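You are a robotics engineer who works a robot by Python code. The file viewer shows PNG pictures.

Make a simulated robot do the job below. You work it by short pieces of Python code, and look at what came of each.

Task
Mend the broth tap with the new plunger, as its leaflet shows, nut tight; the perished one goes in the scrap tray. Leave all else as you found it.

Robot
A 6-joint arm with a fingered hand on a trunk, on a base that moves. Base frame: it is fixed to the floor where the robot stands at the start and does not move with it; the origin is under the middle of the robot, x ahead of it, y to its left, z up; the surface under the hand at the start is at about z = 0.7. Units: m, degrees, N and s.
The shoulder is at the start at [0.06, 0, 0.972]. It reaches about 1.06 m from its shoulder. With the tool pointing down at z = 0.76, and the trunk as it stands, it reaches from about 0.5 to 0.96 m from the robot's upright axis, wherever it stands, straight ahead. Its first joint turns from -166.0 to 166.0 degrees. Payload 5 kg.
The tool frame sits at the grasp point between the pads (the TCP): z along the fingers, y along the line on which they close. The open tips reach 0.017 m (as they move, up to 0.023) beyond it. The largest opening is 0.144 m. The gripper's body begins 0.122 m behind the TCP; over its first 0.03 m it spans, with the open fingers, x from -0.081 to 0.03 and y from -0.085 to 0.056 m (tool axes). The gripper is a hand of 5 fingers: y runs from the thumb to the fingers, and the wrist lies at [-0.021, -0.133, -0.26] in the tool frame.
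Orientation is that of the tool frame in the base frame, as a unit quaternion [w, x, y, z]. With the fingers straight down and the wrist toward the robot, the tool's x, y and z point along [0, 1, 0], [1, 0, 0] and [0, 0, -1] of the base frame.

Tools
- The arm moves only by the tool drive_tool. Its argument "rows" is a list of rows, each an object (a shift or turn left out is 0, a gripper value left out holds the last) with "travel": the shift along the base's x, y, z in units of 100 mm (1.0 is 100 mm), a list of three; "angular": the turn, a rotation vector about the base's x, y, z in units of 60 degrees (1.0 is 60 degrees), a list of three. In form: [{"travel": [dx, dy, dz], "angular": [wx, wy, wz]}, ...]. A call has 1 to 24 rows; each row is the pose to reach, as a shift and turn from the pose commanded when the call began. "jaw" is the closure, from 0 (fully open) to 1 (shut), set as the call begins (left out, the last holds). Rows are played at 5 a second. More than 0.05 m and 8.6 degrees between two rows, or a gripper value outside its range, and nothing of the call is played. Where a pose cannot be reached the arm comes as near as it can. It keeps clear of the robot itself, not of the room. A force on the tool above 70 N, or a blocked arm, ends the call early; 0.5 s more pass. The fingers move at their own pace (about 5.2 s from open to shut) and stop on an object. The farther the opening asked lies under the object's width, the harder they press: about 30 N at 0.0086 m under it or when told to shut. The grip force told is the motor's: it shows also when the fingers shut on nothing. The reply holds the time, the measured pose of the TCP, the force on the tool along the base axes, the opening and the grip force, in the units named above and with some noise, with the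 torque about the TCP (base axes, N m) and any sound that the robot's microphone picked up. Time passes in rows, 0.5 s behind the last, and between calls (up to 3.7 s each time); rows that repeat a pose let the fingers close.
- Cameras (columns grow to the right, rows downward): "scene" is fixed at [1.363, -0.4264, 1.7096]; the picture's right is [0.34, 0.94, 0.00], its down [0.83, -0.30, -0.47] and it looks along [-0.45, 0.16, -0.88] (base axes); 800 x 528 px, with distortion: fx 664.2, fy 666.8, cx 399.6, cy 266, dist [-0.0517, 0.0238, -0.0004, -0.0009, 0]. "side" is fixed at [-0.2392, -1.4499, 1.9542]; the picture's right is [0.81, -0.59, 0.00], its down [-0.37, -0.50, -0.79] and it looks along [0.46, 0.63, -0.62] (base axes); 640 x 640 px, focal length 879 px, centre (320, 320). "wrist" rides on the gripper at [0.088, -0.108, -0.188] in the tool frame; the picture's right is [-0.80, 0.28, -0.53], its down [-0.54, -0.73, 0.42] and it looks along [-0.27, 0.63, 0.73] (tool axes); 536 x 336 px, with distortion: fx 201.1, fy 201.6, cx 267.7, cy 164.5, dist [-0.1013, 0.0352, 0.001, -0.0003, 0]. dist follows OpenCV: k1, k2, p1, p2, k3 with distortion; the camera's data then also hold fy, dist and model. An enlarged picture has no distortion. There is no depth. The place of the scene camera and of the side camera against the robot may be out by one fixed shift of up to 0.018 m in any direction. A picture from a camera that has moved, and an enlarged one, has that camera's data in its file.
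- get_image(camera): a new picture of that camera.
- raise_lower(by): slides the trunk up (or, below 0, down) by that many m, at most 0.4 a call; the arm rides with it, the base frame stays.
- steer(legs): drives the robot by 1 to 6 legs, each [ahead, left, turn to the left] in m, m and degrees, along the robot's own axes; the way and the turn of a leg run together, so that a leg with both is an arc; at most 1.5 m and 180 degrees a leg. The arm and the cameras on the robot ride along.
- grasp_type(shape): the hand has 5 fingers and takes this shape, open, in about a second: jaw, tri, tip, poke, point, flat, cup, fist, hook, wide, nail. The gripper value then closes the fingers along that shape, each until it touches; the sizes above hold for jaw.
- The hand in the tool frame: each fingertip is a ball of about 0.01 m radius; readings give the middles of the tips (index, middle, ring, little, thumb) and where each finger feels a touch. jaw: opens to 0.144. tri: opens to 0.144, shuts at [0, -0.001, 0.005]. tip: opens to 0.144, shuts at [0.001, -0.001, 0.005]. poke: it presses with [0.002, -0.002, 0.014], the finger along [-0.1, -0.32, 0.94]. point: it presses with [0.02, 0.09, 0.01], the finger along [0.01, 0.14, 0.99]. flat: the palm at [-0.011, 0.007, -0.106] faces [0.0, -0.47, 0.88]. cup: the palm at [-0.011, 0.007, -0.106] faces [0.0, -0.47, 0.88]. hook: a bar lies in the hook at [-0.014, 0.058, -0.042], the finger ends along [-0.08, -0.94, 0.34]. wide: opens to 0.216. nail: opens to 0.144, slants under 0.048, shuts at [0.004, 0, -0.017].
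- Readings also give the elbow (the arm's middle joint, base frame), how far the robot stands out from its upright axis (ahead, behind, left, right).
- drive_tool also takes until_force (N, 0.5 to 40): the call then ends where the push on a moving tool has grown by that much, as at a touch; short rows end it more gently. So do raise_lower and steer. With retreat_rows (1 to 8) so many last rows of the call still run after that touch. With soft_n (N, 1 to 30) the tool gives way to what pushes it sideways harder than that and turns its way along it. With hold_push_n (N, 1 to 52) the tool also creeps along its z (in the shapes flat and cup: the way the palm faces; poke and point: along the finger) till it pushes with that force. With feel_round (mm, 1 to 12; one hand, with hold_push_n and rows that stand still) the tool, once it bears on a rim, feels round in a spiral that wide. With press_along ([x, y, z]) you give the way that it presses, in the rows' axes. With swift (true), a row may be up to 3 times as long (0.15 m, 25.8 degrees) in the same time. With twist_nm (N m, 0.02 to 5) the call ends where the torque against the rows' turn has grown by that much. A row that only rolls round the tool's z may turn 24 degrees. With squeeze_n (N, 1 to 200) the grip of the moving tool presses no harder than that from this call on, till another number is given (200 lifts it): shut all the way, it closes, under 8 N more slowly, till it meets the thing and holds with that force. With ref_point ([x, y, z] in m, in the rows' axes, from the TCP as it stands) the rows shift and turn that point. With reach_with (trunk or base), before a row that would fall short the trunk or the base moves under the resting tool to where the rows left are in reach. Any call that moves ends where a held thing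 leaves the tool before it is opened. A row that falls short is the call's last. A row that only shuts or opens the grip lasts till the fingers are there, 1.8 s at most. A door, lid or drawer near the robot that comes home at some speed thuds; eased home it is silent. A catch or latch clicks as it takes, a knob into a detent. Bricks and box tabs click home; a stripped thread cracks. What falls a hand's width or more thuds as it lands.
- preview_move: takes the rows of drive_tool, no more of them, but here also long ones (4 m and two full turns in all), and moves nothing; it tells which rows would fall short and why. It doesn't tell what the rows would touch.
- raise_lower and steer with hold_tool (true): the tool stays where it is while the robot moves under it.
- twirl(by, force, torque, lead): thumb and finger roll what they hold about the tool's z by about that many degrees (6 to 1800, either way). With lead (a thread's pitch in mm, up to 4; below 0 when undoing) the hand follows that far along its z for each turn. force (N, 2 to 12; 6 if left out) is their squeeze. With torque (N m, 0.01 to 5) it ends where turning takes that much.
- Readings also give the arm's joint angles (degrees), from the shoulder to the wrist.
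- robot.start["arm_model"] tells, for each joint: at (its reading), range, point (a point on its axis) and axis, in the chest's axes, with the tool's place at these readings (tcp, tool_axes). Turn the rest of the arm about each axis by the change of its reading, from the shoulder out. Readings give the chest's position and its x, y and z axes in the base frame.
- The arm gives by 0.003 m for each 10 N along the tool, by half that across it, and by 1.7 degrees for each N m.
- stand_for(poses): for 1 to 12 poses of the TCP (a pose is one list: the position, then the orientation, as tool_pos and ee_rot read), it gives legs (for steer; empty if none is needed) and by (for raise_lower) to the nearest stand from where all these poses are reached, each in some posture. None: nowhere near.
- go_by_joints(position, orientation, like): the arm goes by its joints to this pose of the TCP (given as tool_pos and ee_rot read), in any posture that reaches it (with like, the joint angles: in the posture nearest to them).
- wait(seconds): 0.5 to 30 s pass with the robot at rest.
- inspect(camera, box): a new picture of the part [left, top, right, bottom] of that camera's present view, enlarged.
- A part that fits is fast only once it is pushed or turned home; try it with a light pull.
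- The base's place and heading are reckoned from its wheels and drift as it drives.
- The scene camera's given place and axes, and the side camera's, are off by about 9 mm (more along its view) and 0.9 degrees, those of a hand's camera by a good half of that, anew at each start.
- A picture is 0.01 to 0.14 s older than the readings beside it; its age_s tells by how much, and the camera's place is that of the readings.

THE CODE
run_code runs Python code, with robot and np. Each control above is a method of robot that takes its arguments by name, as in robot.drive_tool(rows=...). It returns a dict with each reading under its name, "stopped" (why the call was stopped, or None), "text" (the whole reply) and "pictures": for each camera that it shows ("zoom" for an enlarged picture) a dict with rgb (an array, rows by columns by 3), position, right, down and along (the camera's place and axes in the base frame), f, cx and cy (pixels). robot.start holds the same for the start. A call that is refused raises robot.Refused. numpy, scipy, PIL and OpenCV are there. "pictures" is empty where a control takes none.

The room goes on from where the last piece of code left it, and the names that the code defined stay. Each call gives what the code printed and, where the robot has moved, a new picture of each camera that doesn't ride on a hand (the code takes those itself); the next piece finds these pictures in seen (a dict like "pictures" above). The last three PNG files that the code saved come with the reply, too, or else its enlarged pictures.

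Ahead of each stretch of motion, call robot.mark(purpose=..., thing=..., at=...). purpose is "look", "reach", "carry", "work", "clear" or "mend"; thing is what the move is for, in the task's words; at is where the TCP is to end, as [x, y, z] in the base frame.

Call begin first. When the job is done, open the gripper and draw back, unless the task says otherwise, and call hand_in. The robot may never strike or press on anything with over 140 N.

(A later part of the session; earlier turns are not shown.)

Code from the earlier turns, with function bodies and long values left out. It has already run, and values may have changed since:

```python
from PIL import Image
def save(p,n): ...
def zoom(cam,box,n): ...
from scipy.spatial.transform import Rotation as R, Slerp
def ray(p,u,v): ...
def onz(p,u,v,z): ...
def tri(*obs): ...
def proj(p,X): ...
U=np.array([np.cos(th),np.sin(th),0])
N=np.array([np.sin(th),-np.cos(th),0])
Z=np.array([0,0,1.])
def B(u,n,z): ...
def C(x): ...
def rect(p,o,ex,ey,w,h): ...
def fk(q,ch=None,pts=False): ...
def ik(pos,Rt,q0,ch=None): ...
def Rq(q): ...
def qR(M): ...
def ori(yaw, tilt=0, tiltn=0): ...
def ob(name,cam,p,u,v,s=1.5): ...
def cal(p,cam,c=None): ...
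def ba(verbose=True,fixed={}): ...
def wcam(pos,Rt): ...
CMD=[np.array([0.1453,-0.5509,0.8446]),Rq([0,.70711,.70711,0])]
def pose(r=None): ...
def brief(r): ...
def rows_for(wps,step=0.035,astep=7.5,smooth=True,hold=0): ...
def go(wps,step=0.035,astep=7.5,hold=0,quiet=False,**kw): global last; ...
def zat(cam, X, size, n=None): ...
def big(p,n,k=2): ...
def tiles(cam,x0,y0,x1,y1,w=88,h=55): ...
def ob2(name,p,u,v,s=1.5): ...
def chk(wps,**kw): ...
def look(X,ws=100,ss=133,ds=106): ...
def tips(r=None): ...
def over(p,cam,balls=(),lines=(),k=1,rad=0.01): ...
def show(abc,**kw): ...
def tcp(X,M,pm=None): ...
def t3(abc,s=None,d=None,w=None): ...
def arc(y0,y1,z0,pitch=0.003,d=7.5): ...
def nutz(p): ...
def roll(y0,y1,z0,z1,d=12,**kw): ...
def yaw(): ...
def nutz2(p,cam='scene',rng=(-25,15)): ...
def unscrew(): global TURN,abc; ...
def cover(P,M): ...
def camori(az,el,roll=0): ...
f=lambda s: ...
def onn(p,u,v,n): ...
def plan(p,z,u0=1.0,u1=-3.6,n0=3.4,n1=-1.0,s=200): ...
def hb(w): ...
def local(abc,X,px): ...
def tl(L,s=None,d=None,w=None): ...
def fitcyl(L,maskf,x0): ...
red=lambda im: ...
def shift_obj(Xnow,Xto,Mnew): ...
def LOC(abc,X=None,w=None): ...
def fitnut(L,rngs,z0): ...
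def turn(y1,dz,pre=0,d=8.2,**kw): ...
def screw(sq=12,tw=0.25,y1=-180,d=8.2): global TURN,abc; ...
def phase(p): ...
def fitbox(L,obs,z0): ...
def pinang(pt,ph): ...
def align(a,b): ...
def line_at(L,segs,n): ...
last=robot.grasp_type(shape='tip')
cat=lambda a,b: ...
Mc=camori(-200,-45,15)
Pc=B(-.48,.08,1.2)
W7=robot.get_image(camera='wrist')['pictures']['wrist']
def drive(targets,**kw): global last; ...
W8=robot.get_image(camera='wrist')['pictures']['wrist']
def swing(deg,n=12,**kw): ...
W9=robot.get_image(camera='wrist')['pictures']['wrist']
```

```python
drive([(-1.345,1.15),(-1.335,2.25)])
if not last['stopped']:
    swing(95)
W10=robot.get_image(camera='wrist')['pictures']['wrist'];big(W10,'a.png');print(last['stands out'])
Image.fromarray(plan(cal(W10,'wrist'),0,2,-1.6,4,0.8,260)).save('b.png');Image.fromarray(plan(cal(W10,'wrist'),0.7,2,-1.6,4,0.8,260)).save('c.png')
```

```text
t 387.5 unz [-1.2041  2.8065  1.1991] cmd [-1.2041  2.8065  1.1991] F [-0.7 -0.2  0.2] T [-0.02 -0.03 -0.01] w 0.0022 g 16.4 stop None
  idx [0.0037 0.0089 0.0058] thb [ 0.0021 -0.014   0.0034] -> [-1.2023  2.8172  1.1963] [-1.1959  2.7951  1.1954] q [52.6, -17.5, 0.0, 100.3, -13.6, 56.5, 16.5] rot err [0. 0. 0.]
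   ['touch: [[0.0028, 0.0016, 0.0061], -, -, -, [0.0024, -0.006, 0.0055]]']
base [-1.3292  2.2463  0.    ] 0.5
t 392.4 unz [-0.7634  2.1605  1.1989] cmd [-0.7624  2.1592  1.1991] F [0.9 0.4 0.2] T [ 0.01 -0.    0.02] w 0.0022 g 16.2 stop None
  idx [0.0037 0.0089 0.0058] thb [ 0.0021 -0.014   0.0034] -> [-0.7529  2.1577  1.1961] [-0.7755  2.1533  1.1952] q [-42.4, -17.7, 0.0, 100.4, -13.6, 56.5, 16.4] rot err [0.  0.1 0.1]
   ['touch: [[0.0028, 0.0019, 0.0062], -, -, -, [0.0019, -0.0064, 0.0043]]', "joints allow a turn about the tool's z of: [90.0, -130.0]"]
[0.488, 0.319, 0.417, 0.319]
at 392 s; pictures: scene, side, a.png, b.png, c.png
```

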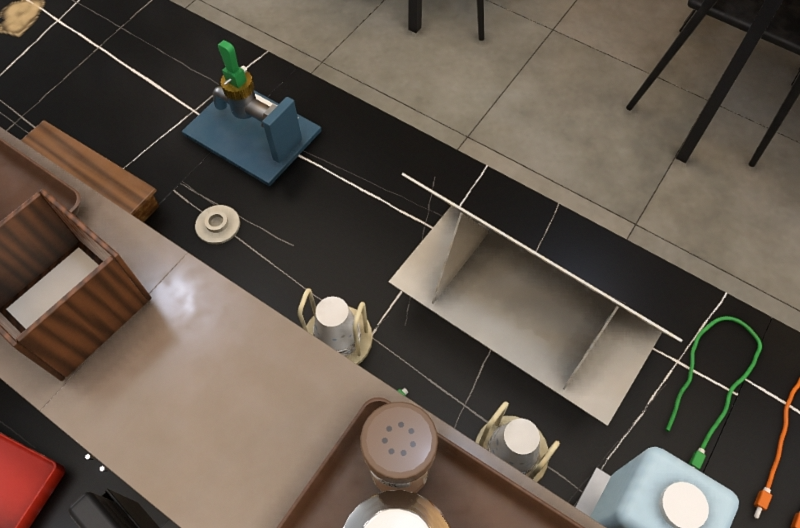

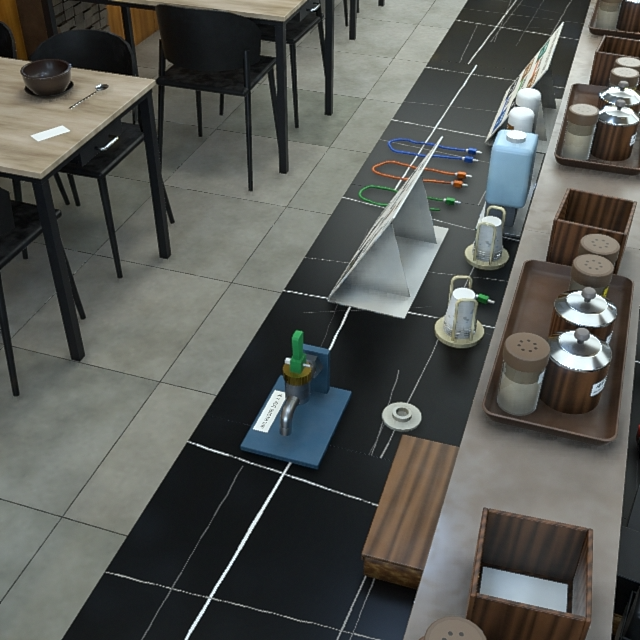

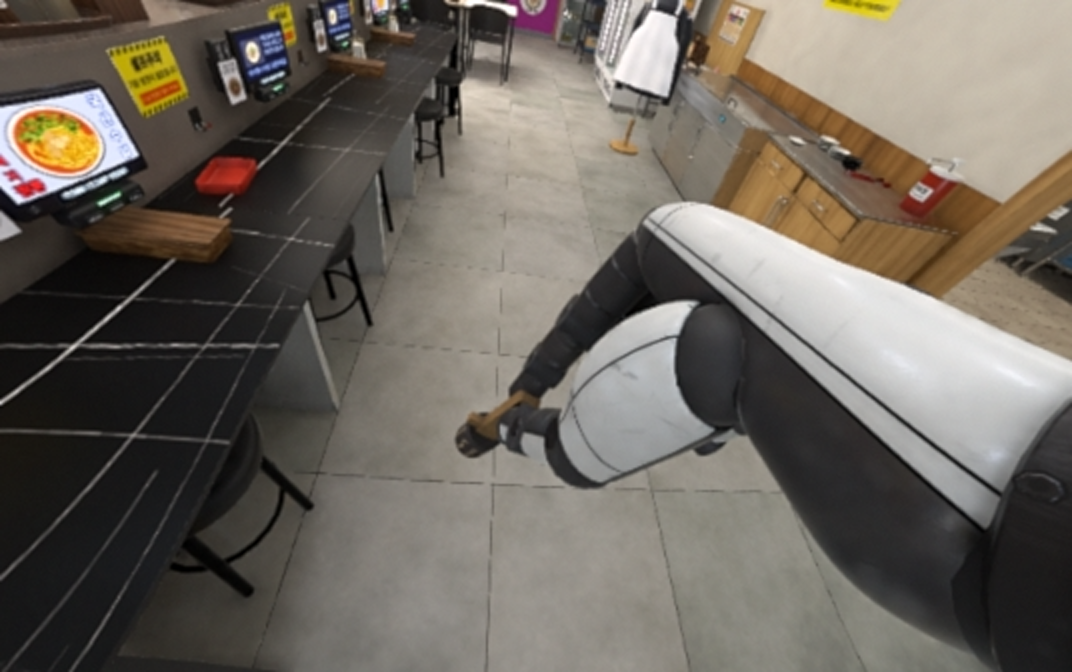

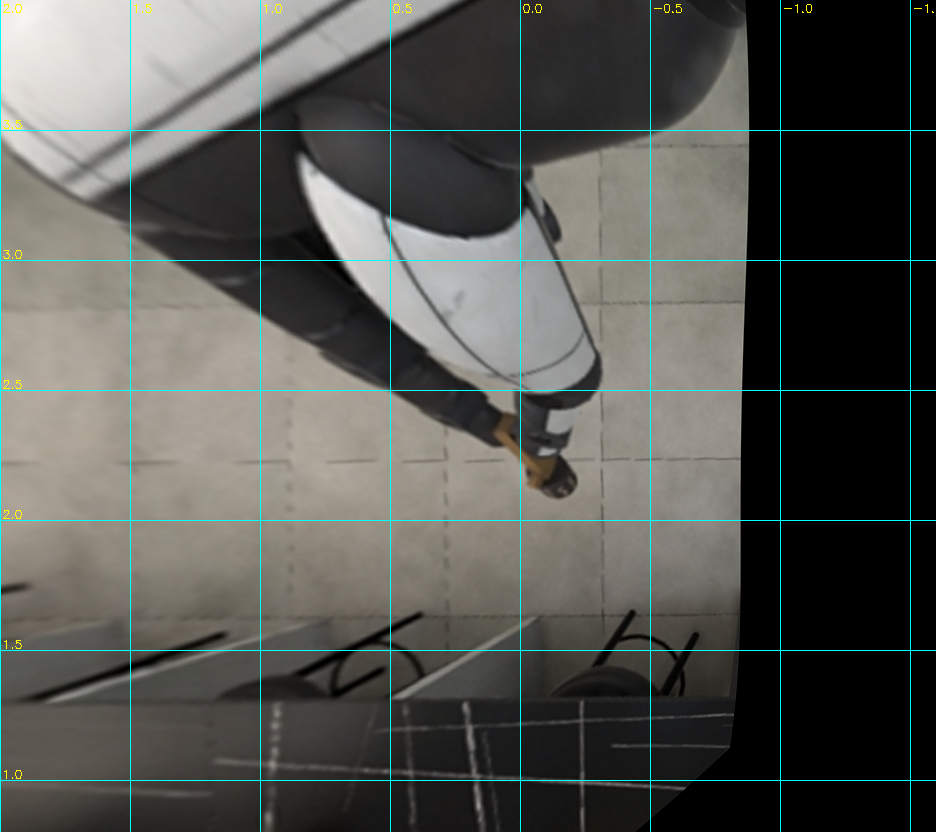

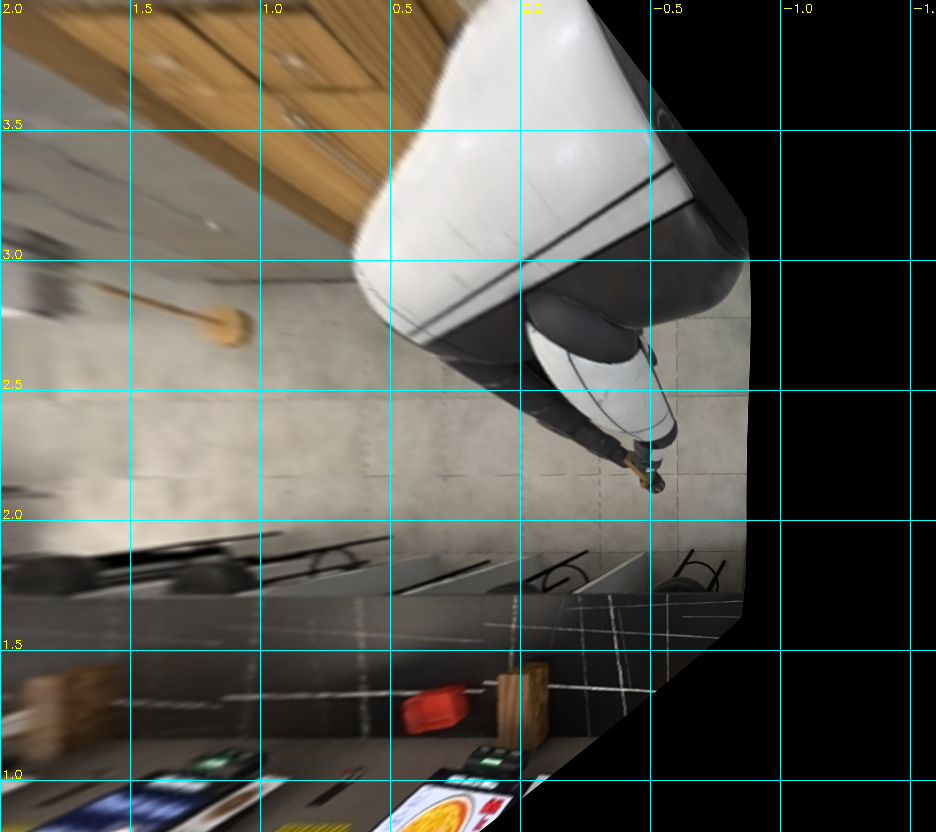

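```python
drive([(-0.55,2.21),(0.22,2.135)])
W11=robot.get_image(camera='wrist')['pictures']['wrist'];big(W11,'a.png')
Image.fromarray(plan(cal(W11,'wrist'),0.7,2.5,-.5,3,0.8,260)).save('b.png')
Mt=ori(80);Pt=B(.28,1.37,.93)
wp=[(B(.64,1.80,1.17),R.from_matrix([CMD[1],Mt]).mean().as_matrix()),(B(.38,1.50,1.05),Mt),(Pt,Mt)]
chk(wp,step=0.045,astep=8);print(ik(B(.28,1.31,.78),Mt,[-120,40,0,70,0,30,0]))
```

```text
t 400.6 unz [0.7835 2.0236 1.198 ] cmd [0.7835 2.0236 1.198 ] F [ 0.1  0.1 -0.6] T [ 0.01 -0.01 -0.02] w 0.0021 g 15.9 stop None
  idx [0.0012 0.0087 0.0063] thb [ 0.0021 -0.014   0.0034] -> [0.7934 2.0226 1.1937] [0.7713 2.0165 1.1943] q [-42.4, -17.7, 0.0, 100.5, -13.6, 56.5, 16.5] rot err [0. 0. 0.]
   ['touch: [[0.0018, 0.0025, 0.0045], -, -, -, [0.0018, -0.0064, 0.0055]]']
base [0.2202 2.1167 0.    ] 1.2
20 rows
[-46. -20.   0. 102. -12.  56.  11.] 0.0
[-51. -21.   0. 104. -11.  56.   7.] 0.0
[-55. -21.   0. 104. -10.  56.   2.] 0.0
[-60. -21.   0. 104.  -9.  57.  -2.] 0.0
[-65. -20.   0. 104.  -9.  57.  -5.] 0.0
[-70. -18.   0. 102.  -9.  58.  -9.] 0.0
[-76. -17.   0. 103. -10.  57.  -9.] 0.0
[-81. -16.   0. 103. -11.  56.  -8.] 0.0
[-87. -14.   0. 103. -13.  55.  -8.] 0.0
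[-92. -12.   0. 102. -13.  54.  -8.] 0.0
[-96.  -8.   0. 100. -14.  53.  -8.] 0.0
[-100.   -4.    0.   98.  -14.   53.   -9.] 0.0
[-104.   -0.    0.   94.  -14.   53.  -11.] 0.0
[-108.    5.    0.   90.  -14.   54.  -13.] 0.0
[-111.   10.    0.   85.  -14.   55.  -16.] 0.0
[-114.   15.    0.   82.  -14.   54.  -15.] 0.0
[-116.   19.    0.   79.  -16.   52.  -10.] 0.0
[-119.   24.    0.   76.  -18.   50.   -6.] 0.0
[-121.   29.    0.   72.  -19.   49.   -2.] 0.0
[-123.   35.    0.   67.  -21.   49.    1.] 0.0
would fall short: row 14, 15, 16, 17, 18, 19, 20 (row 14: the arm would meet the robot's body; short by 0.026 m and 3.0 degrees; no clear posture reaches the last pose from here; it does with the base -0.3 m ahead and 0.0 to the left; with reach_with the robot looks for a place from which the rows are in reach)
fingertips at the last pose, as now bent (base frame): [[1.012, -0.951, 0.924], [1.029, -0.955, 1.013], [1.053, -0.949, 1.023], [1.069, -0.942, 1.03], [1.021, -0.971, 0.926]]
(array([-123.1401,   53.6903,    0.    ,   56.8832,  -20.2982,   38.4425,
          6.2538]), np.float64(1.2488613697802775e-12))
at 401 s; pictures: scene, side, a.png, b.png
```

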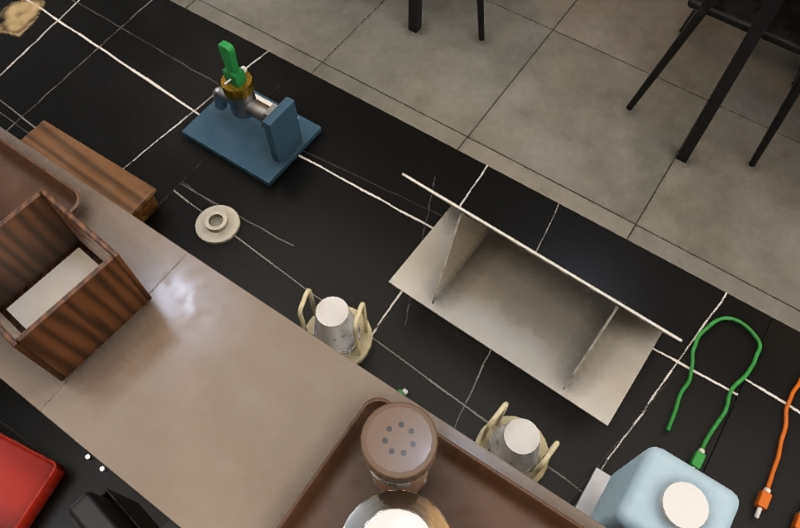

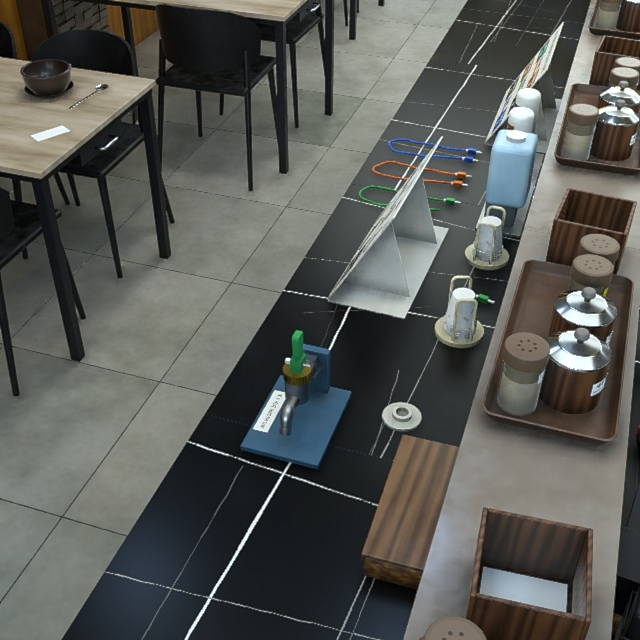

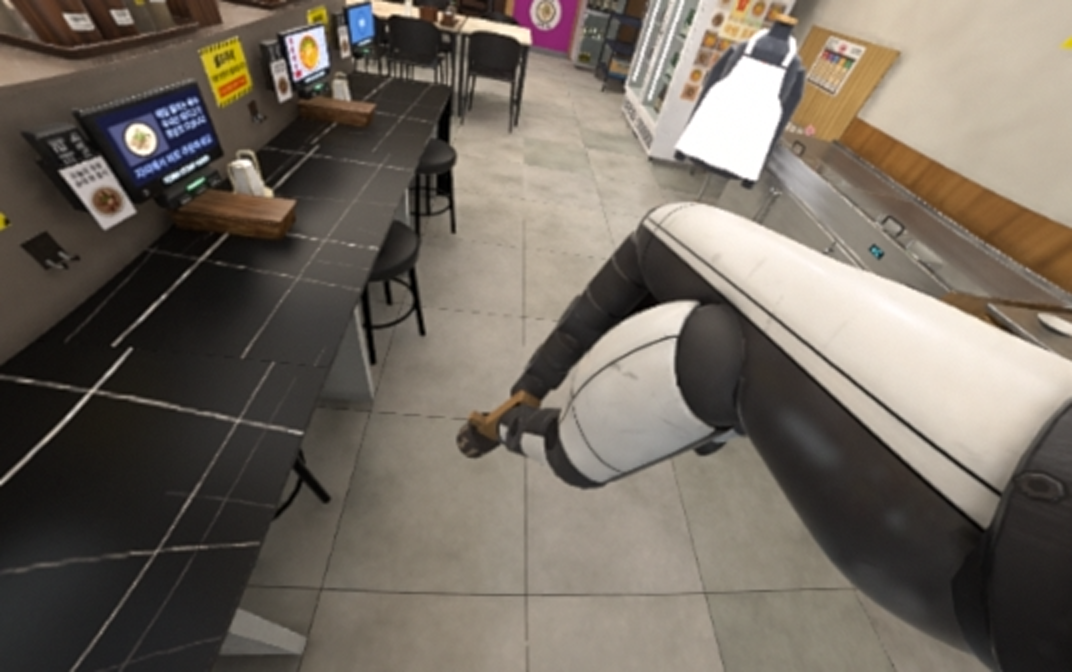

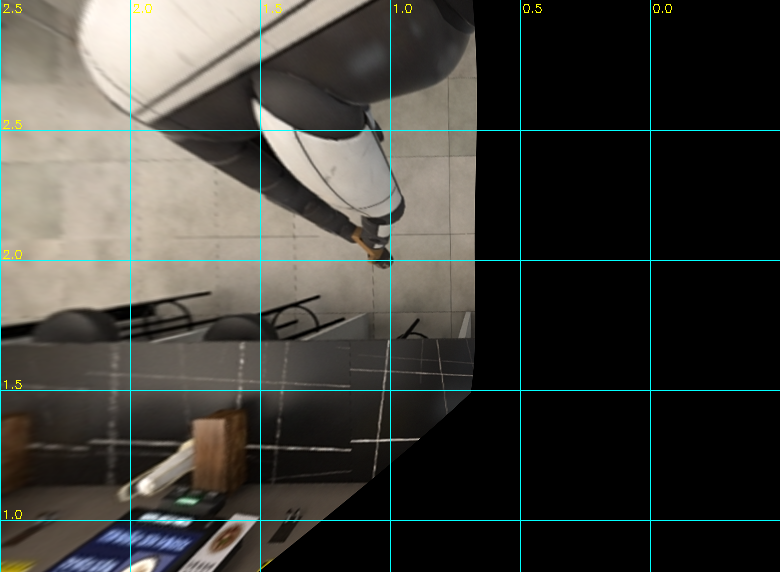

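```python
print(last['text'][:1500])
W=robot.get_image(camera='wrist')['pictures']['wrist']
big(W,'w.png')
```

```text
t: 400.6
tool_pos: [1.8067, -1.2019, 1.198]
ee_rot: [-0.143, 0.558, 0.8, 0.165]
contact_force: [0.1, 0.0, -0.6]
torque: [0.0, 0.01, -0.02]
width: 0.0021
grip_force: 15.9
shape: tip
fingertips: [[0.0012, 0.0087, 0.0063], [-0.0124, -0.0024, -0.0833], [-0.036, -0.0068, -0.0935], [-0.0526, -0.0081, -0.0996], [0.0021, -0.014, 0.0034]]
touch: [[0.0018, 0.0025, 0.0045], -, -, -, [0.0018, -0.0064, 0.0055]]
joint angles: [-42.4, -17.7, 0.0, 100.5, -13.6, 56.5, 16.5]
elbow: [1.4076, -1.652, 1.3221]
trunk travel left (down, up): [-0.381, 0.209]
robot x, y, heading: [1.4001, -1.6027, 1.2]
stands out: [0.487, 0.319, 0.415, 0.319]
chest position: [1.3997, -1.6052, 0.9707]
chest axes: [[0.9997, 0.0239, -0.0002], [-0.0239, 0.9997, -0.001], [0.0001, 0.001, 1.0]]
at 401 s; pictures: w.png
```

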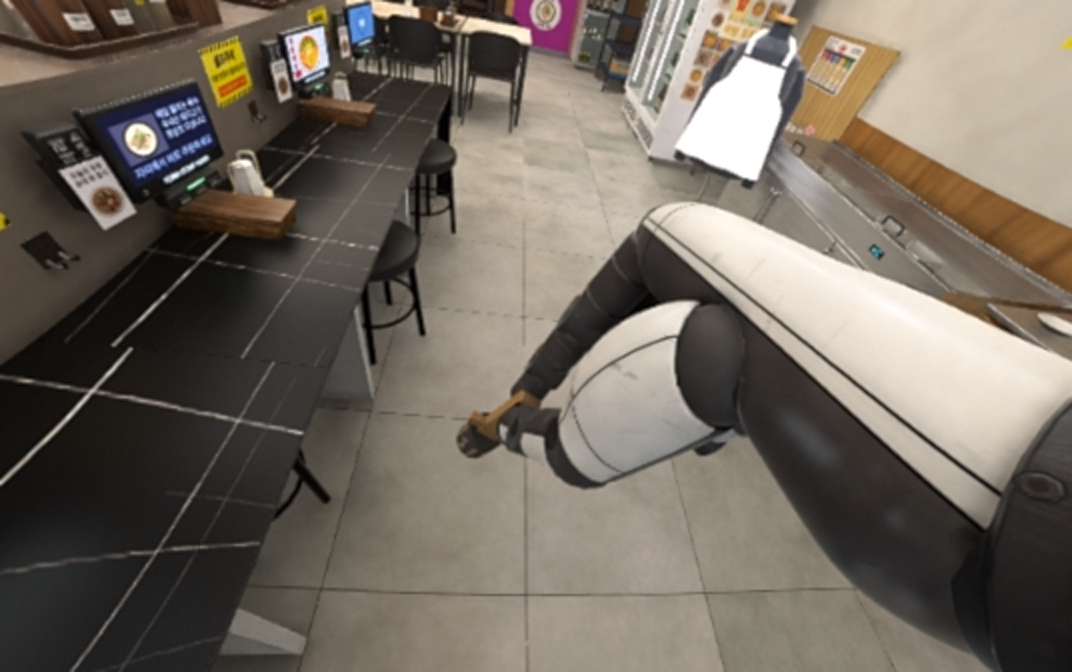

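```python
S=robot.get_image(camera='scene')['pictures']['scene'];D=robot.get_image(camera='side')['pictures']['side']
big(S,'s.png');big(D,'d.png')
print(S['position'],D['position'])
print(robot.stand_for(poses=[list(B(.285,1.32,.78))+list(np.roll(R.from_matrix(ori(85)).as_quat(),1))])['text'])
```

```text
[ 1.363  -0.4266  1.7096] [-0.2392 -1.4501  1.9542]
legs: [[-0.225, 0.0, 0.0]]
by: 0.0
at 401 s; pictures: scene, side, s.png, d.png
```

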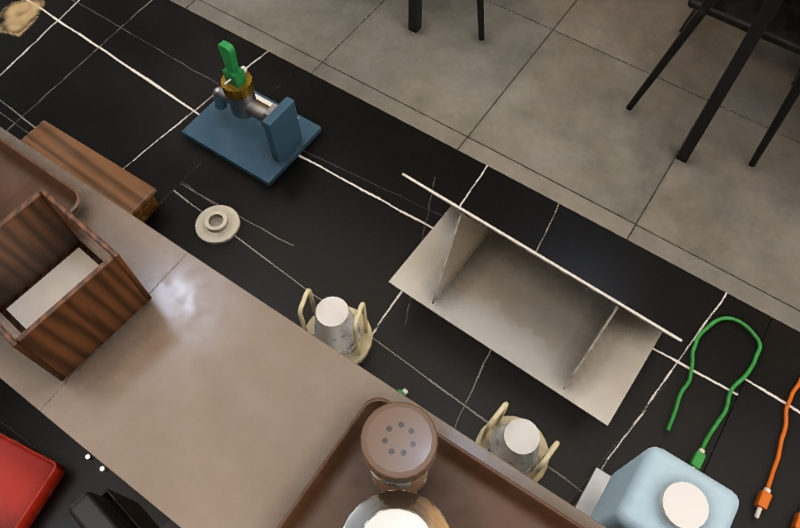

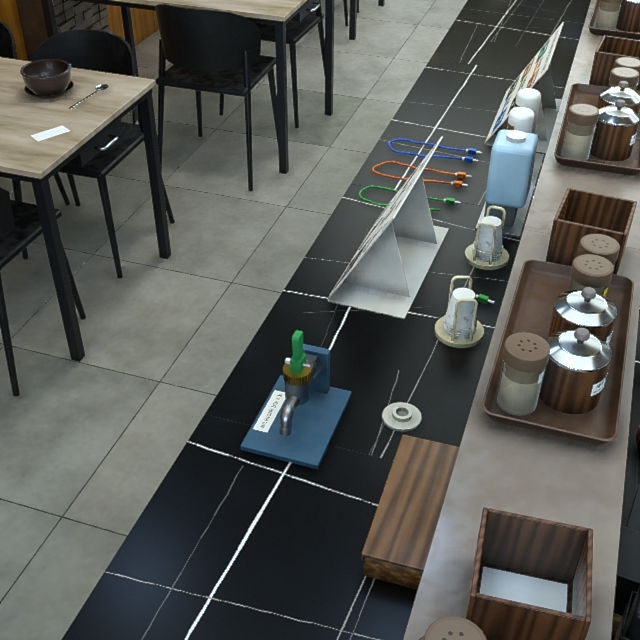

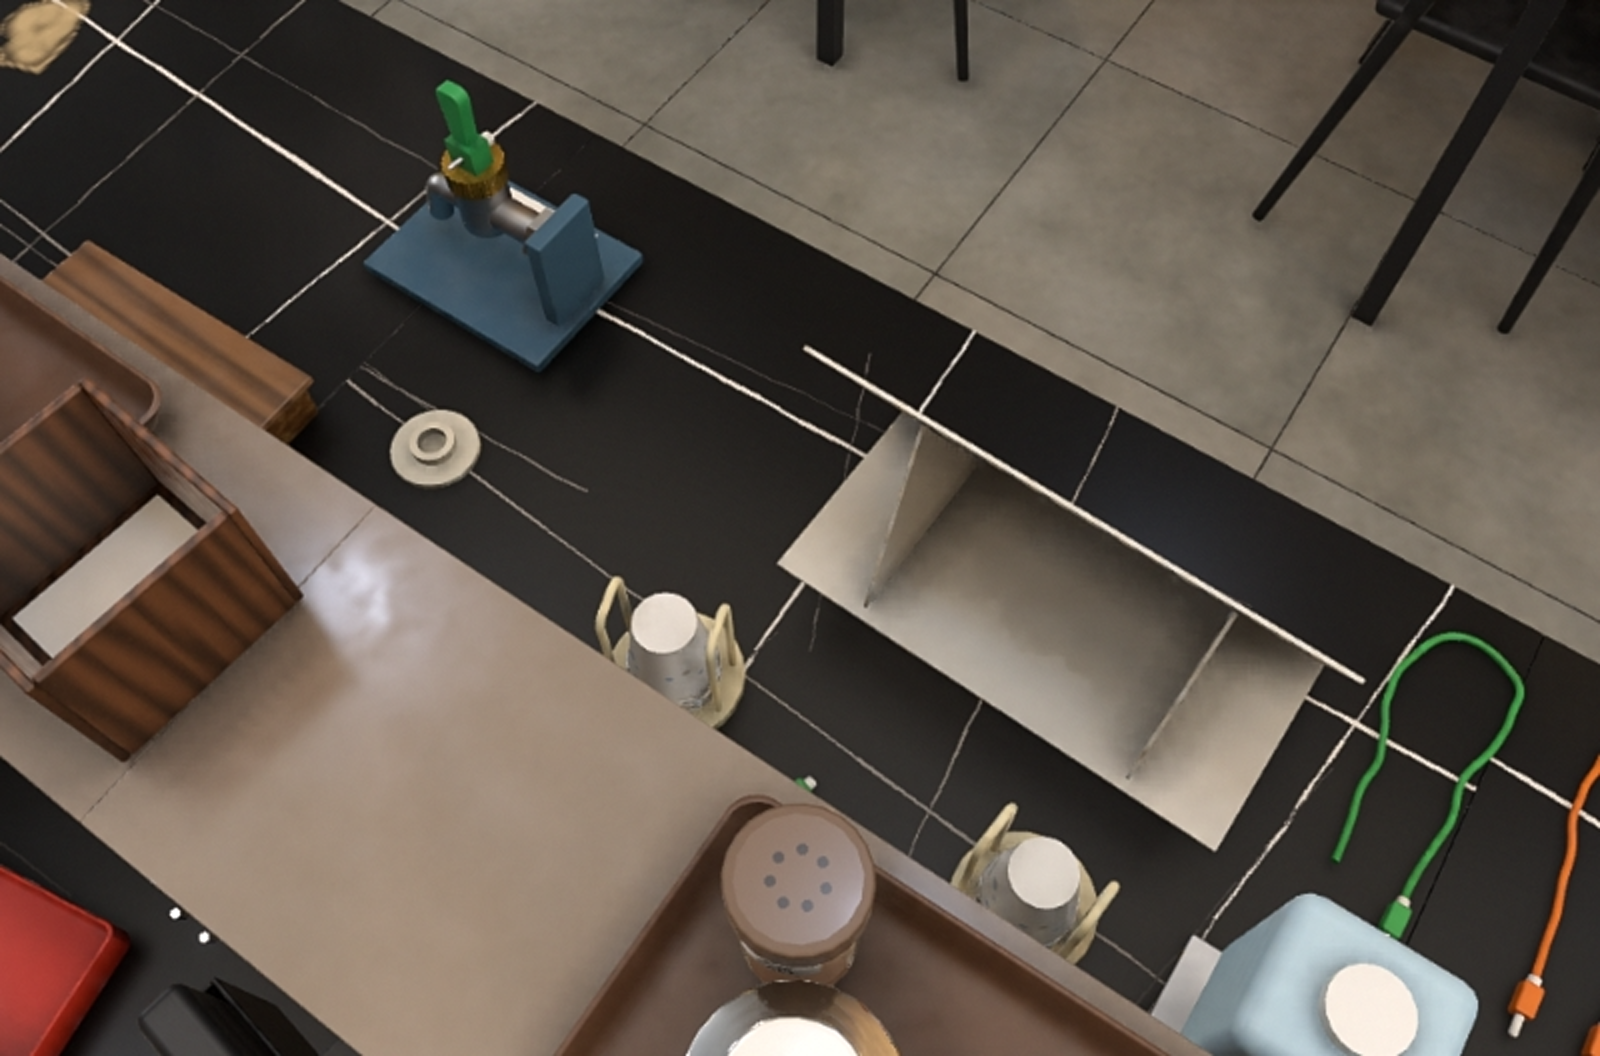

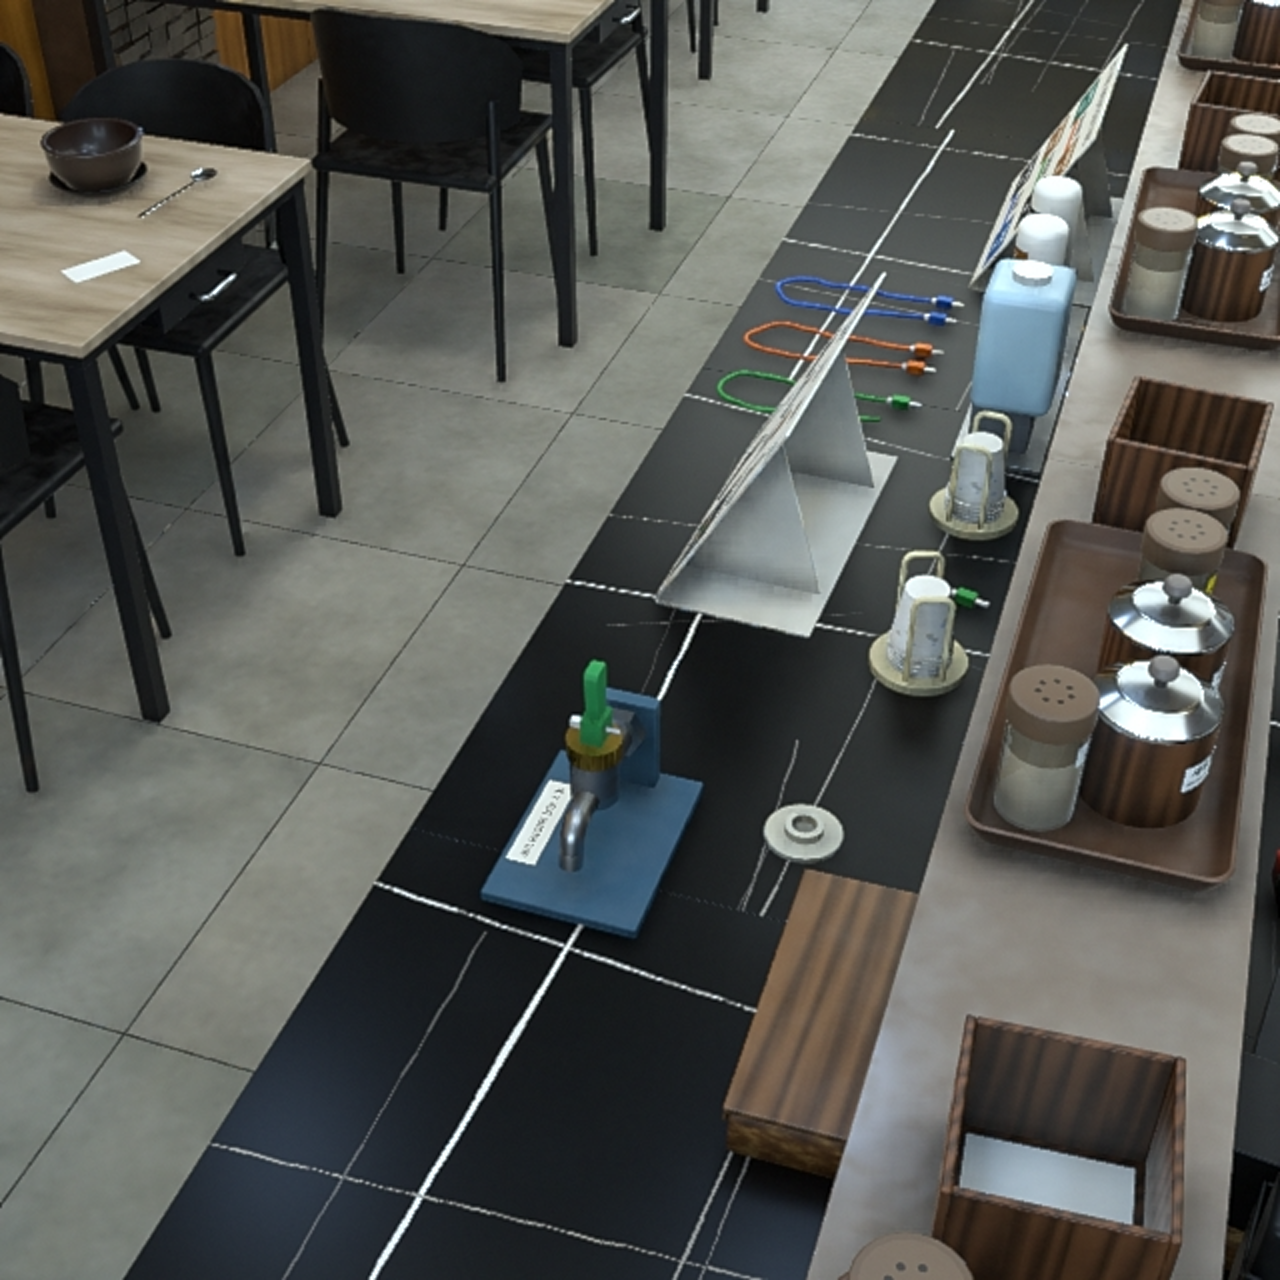

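```python
robot.mark(purpose='carry',thing='perished plunger',at=[float(v) for v in B(.285,1.32,.78)])
last=robot.steer(legs=[[0,0,76]]);CMD[:]=pose();brief(last)
x,y,h=last['robot x, y, heading'];print('base',C([x,y,0]),h,'tcp',C(pose()[0]),last['stands out'])
W=robot.get_image(camera='wrist')['pictures']['wrist'];W1=W
big(W,'w.png')
```

```text
t 404.2 unz [0.2527 1.5469 1.1977] cmd [0.2527 1.5469 1.1977] F [-0.8  0.6 -0.9] T [-0.01  0.01  0.01] w 0.0008 g 16.2 stop None
  idx [0.0028 0.0074 0.0066] thb [ 0.0016 -0.0148  0.0033] -> [0.252  1.5375 1.1937] [0.2432 1.5582 1.1938] q [-42.5, -17.7, 0.0, 100.5, -13.8, 56.5, 16.6] rot err [0. 0. 0.]
   ['touch: [[0.0026, 0.002, 0.0062], -, -, -, [0.0024, -0.0055, 0.0046]]']
base [0.2195 2.1168 0.    ] 77.9 tcp [0.2527 1.5469 1.1977] [0.487, 0.319, 0.417, 0.319]
at 404 s; pictures: scene, side, w.png
```

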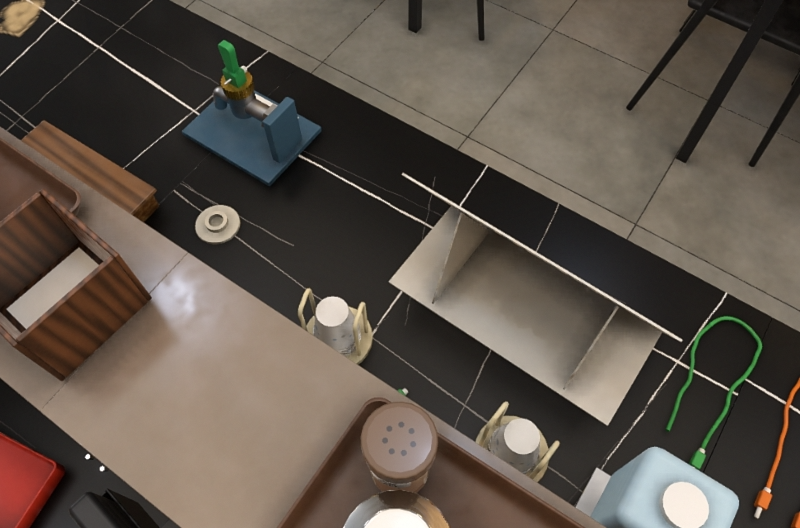

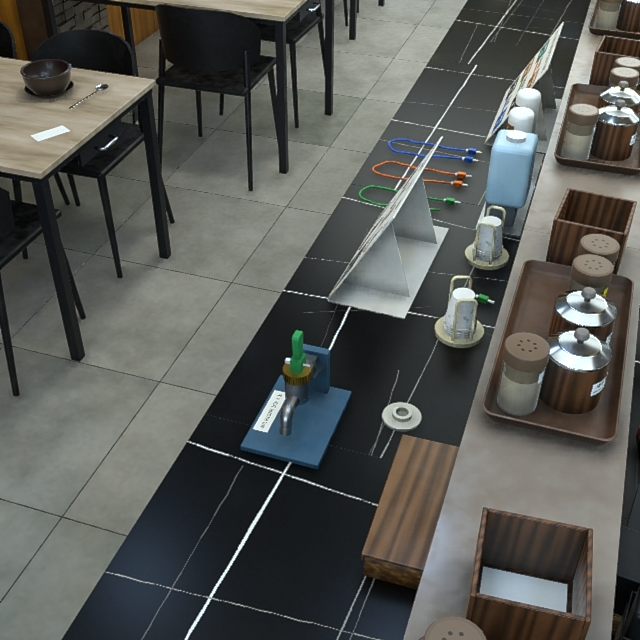

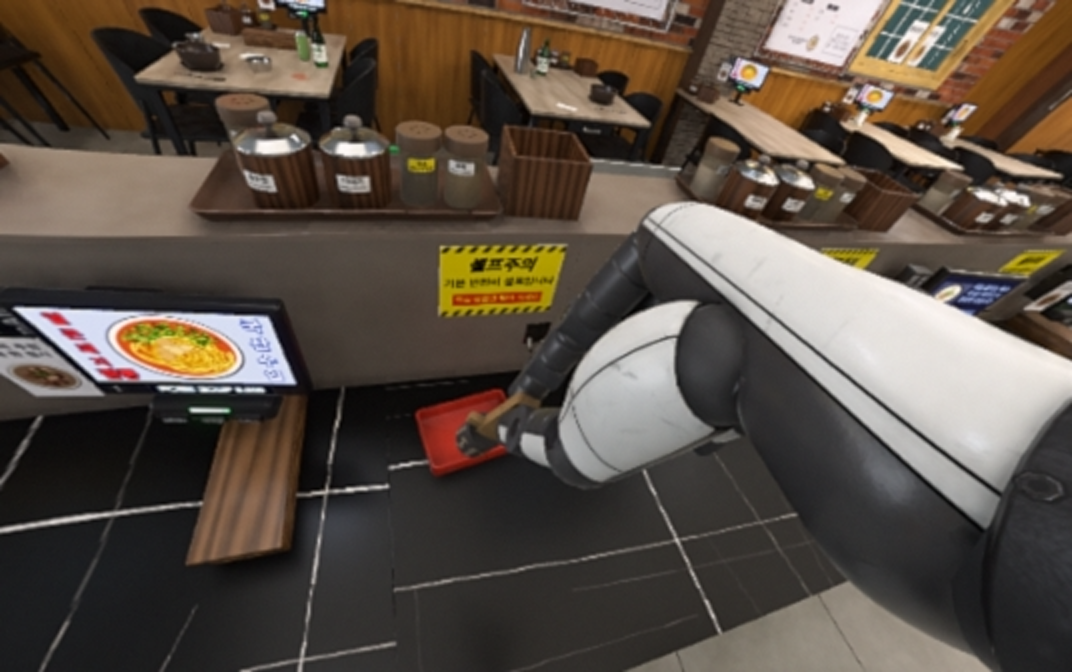

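```python
z=robot.inspect(camera='wrist',box=[190,175,290,255])['pictures']['zoom'];Image.fromarray(np.asarray(z['rgb']).astype(np.uint8)).save('z.png')
z2=robot.inspect(camera='scene',box=[0,410,150,528])['pictures']['zoom'];Image.fromarray(np.asarray(z2['rgb']).astype(np.uint8)).save('z2.png')
Wc=cal(W,'wrist')
for px in [(415,410),(500,389),(436,477)]:
    print(px,C(onz(Wc,*hb(px),0.725)))
for px in [(345,387),(500,373)]:
    print('wall',C(onz(Wc,*hb(px),0.70)))
print('edge',C(onz(Wc,*hb((720,633)),0.70)))
print(np.asarray(z['rgb']).shape)
```

```text
(415, 410) [0.1841 1.2452 0.725 ]
(500, 389) [0.3516 1.2156 0.725 ]
(436, 477) [0.2116 1.38   0.725 ]
wall [0.052  1.1623 0.7   ]
wall [0.3652 1.1577 0.7   ]
edge [0.6172 1.698  0.7   ]
(332, 536, 3)
at 404 s; pictures: z.png, z2.png
```

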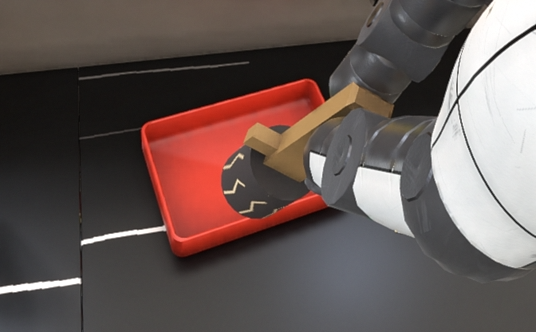

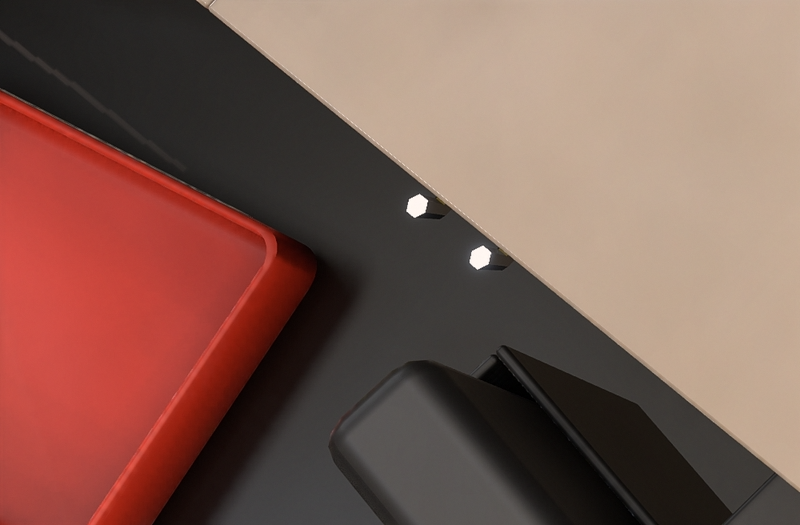

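```python
Rt=ori(86)
wps=[(B(.275,1.36,.97),Rt),(B(.283,1.312,.835),Rt)]
chk(wps)
print(np.round(CMD[1].T@U,2),np.round(CMD[1].T@N,2))
```

```text
13 rows
[-42. -14.   0. 100. -13.  54.  13.] 0.0
[-43. -10.   0.  99. -12.  52.  10.] 0.0
[-43.  -5.   0.  97. -11.  50.   7.] 0.0
[-43.  -1.   0.  95. -11.  49.   4.] 0.0
[-43.   4.   0.  93. -11.  48.   1.] 0.0
[-43.   9.   0.  90. -11.  47.  -2.] 0.0
[-44.  14.   0.  87. -12.  47.  -5.] 0.0
[-44.  19.   0.  83. -13.  47.  -8.] 0.0
[-44.  24.   0.  80. -13.  46. -10.] 0.0
[-44.  26.   0.  80. -12.  42.  -9.] 0.0
[-44.  30.   0.  80. -11.  39.  -8.] 0.0
[-44.  33.   0.  79. -10.  36.  -7.] 0.0
[-44.  37.   0.  78.  -9.  33.  -7.] 0.0
every row is in reach
fingertips at the last pose, as now bent (base frame): [[0.981, -0.904, 0.83], [1.0, -0.906, 0.919], [1.022, -0.897, 0.929], [1.037, -0.889, 0.936], [0.994, -0.923, 0.832]]
[-0.81  0.49 -0.31] [-0.41 -0.87 -0.29]
at 404 s; pictures: scene, side
```

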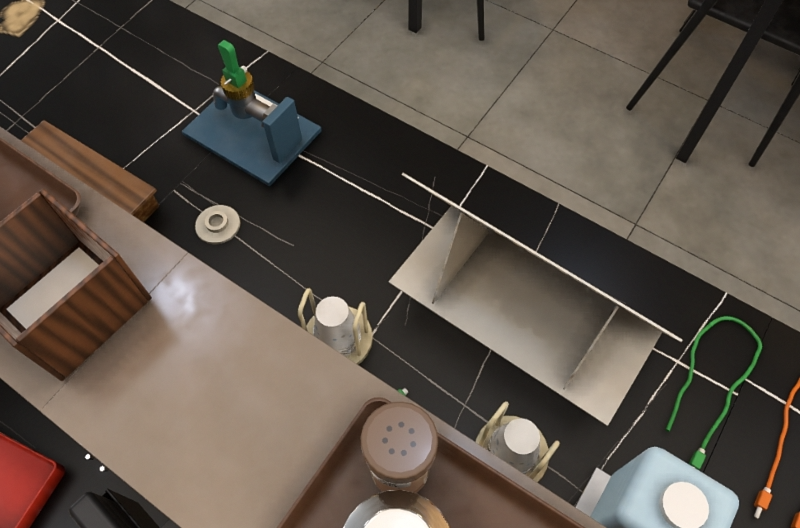

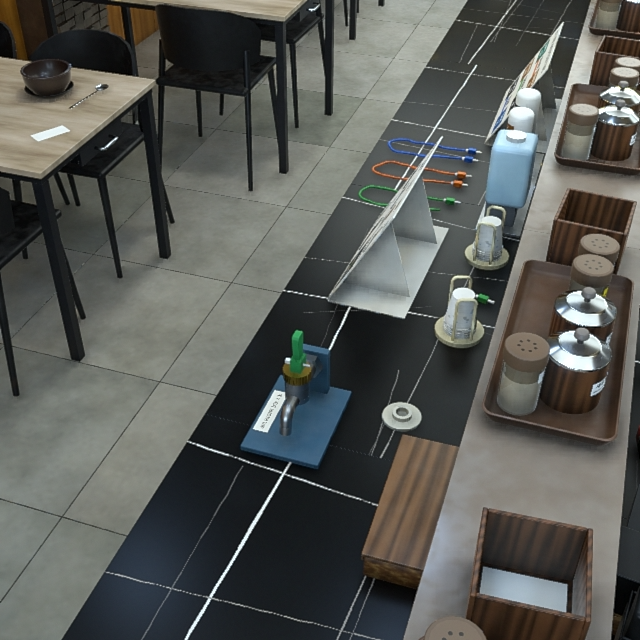

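```python
robot.mark(purpose='carry',thing='perished plunger',at=[float(v) for v in B(.283,1.31,.778)])
go(wps)
W=robot.get_image(camera='wrist')['pictures']['wrist'];W2=W
big(W,'w.png')
z=robot.inspect(camera='wrist',box=[190,175,290,255])['pictures']['zoom'];Image.fromarray(np.asarray(z['rgb']).astype(np.uint8)).save('z.png')
```

```text
t 407.9 unz [0.2839 1.3123 0.835 ] cmd [0.283 1.312 0.835] F [ 0.2 -0.3  0.2] T [-0.01  0.04  0.01] w 0.0012 g 15.5 stop None
  idx [0.0028 0.0074 0.0066] thb [ 0.0012 -0.0153  0.0037] -> [0.2816 1.3047 0.8284] [0.2816 1.3275 0.8313] q [-43.9, 36.5, 0.0, 78.2, -9.4, 32.7, -6.6] rot err [ 0.  -0.1 -0.1]
   ['touch: [[0.003, 0.0019, 0.0059], -, -, -, [0.0023, -0.0062, 0.0059]]', "joints allow a turn about the tool's z of: [80.0, -70.0]"]
at 408 s; pictures: scene, side, w.png, z.png
```

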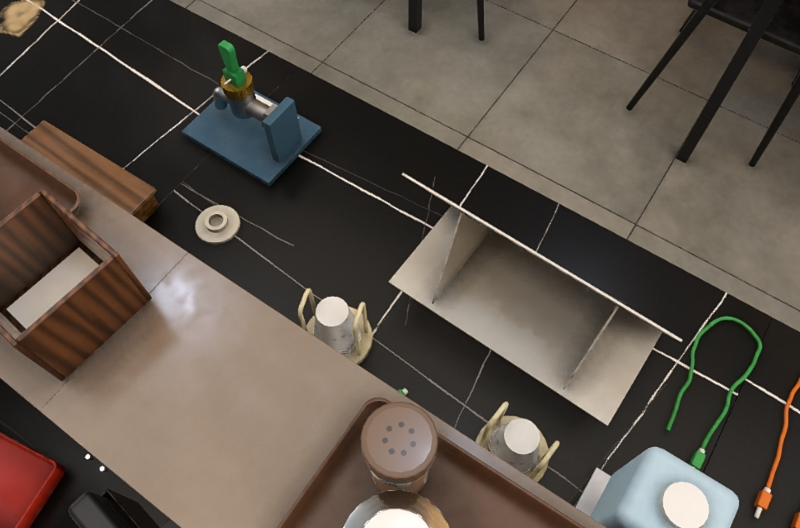

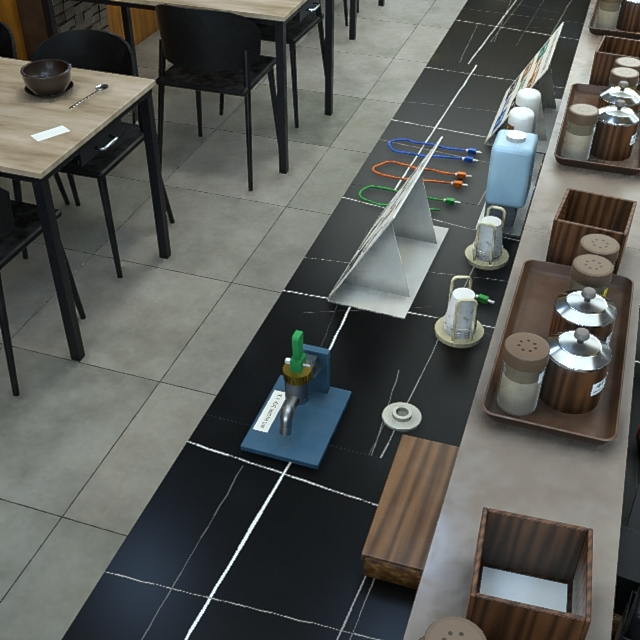

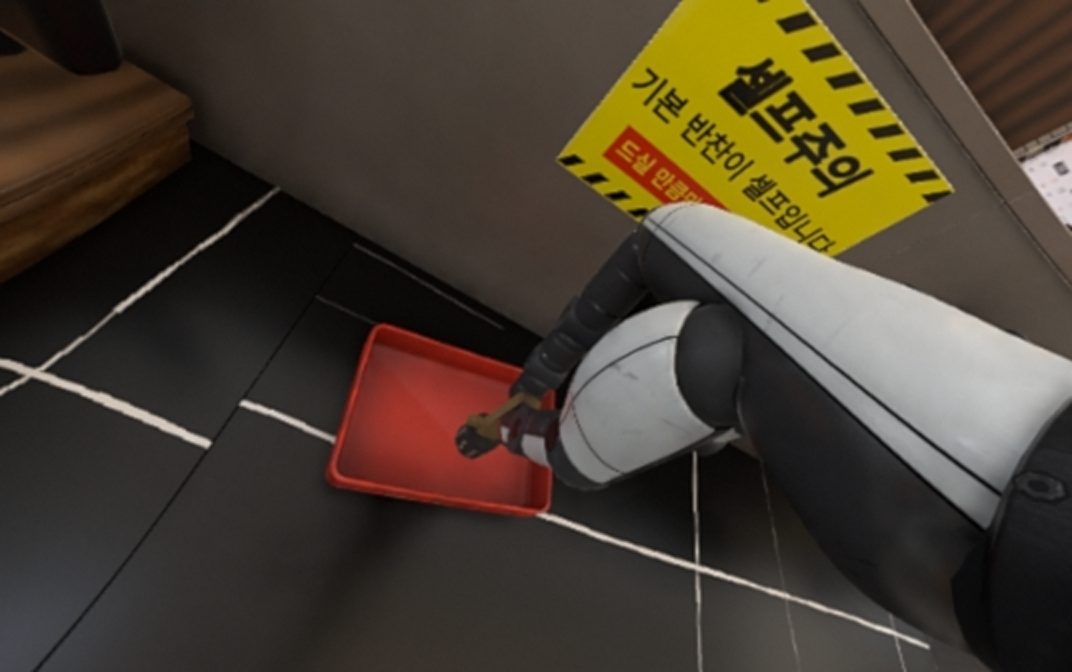

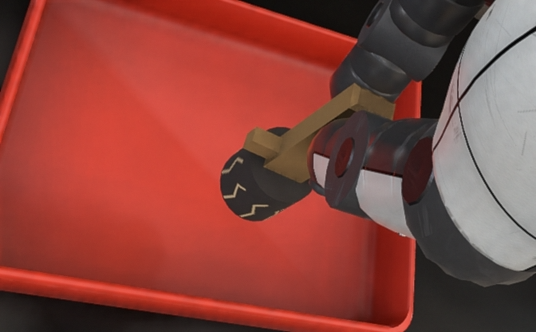

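```python
Wc=cal(W,'wrist')
P=[C(onz(Wc,*hb(px),0.725)) for px in [(375,322),(328,474),(550,514)]]
print(P,(P[0]+P[2])/2)
W1c=cal(W1,'wrist')
def tri2(obs):
    A=np.zeros((3,3));b=np.zeros(3)
    for p,px in obs:
        o,d=ray(p,*px);d=d/np.linalg.norm(d);M=np.eye(3)-np.outer(d,d);A+=M;b+=M@o
    return np.linalg.solve(A,b)
print(C(tri2([(W1c,hb((415,410))),(Wc,hb((375,322)))])),C(tri2([(W1c,hb((434,470))),(Wc,hb((328,474)))])))
```

```text
[array([0.181 , 1.2443, 0.725 ]), array([0.2043, 1.3622, 0.725 ]), array([0.3778, 1.3293, 0.725 ])] [0.2794 1.2868 0.725 ]
[0.1827 1.2506 0.7347] [0.2075 1.3588 0.7057]
at 408 s; pictures: none, as the robot has not moved
```

```python
robot.mark(purpose='carry',thing='perished plunger',at=[float(v) for v in B(.282,1.298,.778)])
go([(B(.282,1.299,.797),Rt,.02),(B(.282,1.298,.765),Rt,.002)],until_force=2.0)
W=robot.get_image(camera='wrist')['pictures']['wrist']
big(W,'w.png')
z=robot.inspect(camera='wrist',box=[190,175,290,255])['pictures']['zoom'];Image.fromarray(np.asarray(z['rgb']).astype(np.uint8)).save('z.png')
```

```text
t 412.4 unz [0.2829 1.2994 0.779 ] cmd [0.2829 1.2994 0.779 ] F [-0.1 -0.7  1.6] T [-0.05  0.02  0.  ] w 0.0011 g 15.4 stop stopped in row 14: the force on the tool changed by as much as was asked; the commanded pose now lies on the row's line, as far along as the tool got
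  idx [0.0028 0.0074 0.0066] thb [ 0.0023 -0.015   0.0043] -> [0.2806 1.2918 0.7724] [0.2796 1.3142 0.7747] q [-44.1, 42.3, 0.0, 77.1, -8.6, 27.3, -4.4] rot err [0. 0. 0.]
   ['touch: [[0.003, 0.0017, 0.0061], -, -, -, [0.0014, -0.0066, 0.0047]]', "joints allow a turn about the tool's z of: [0.0, 0.0]", "stopped in row 14: the force on the tool changed by as much as was asked; the commanded pose now lies on the row's line, as far along as the tool got"]
at 412 s; pictures: scene, side, w.png, z.png
```

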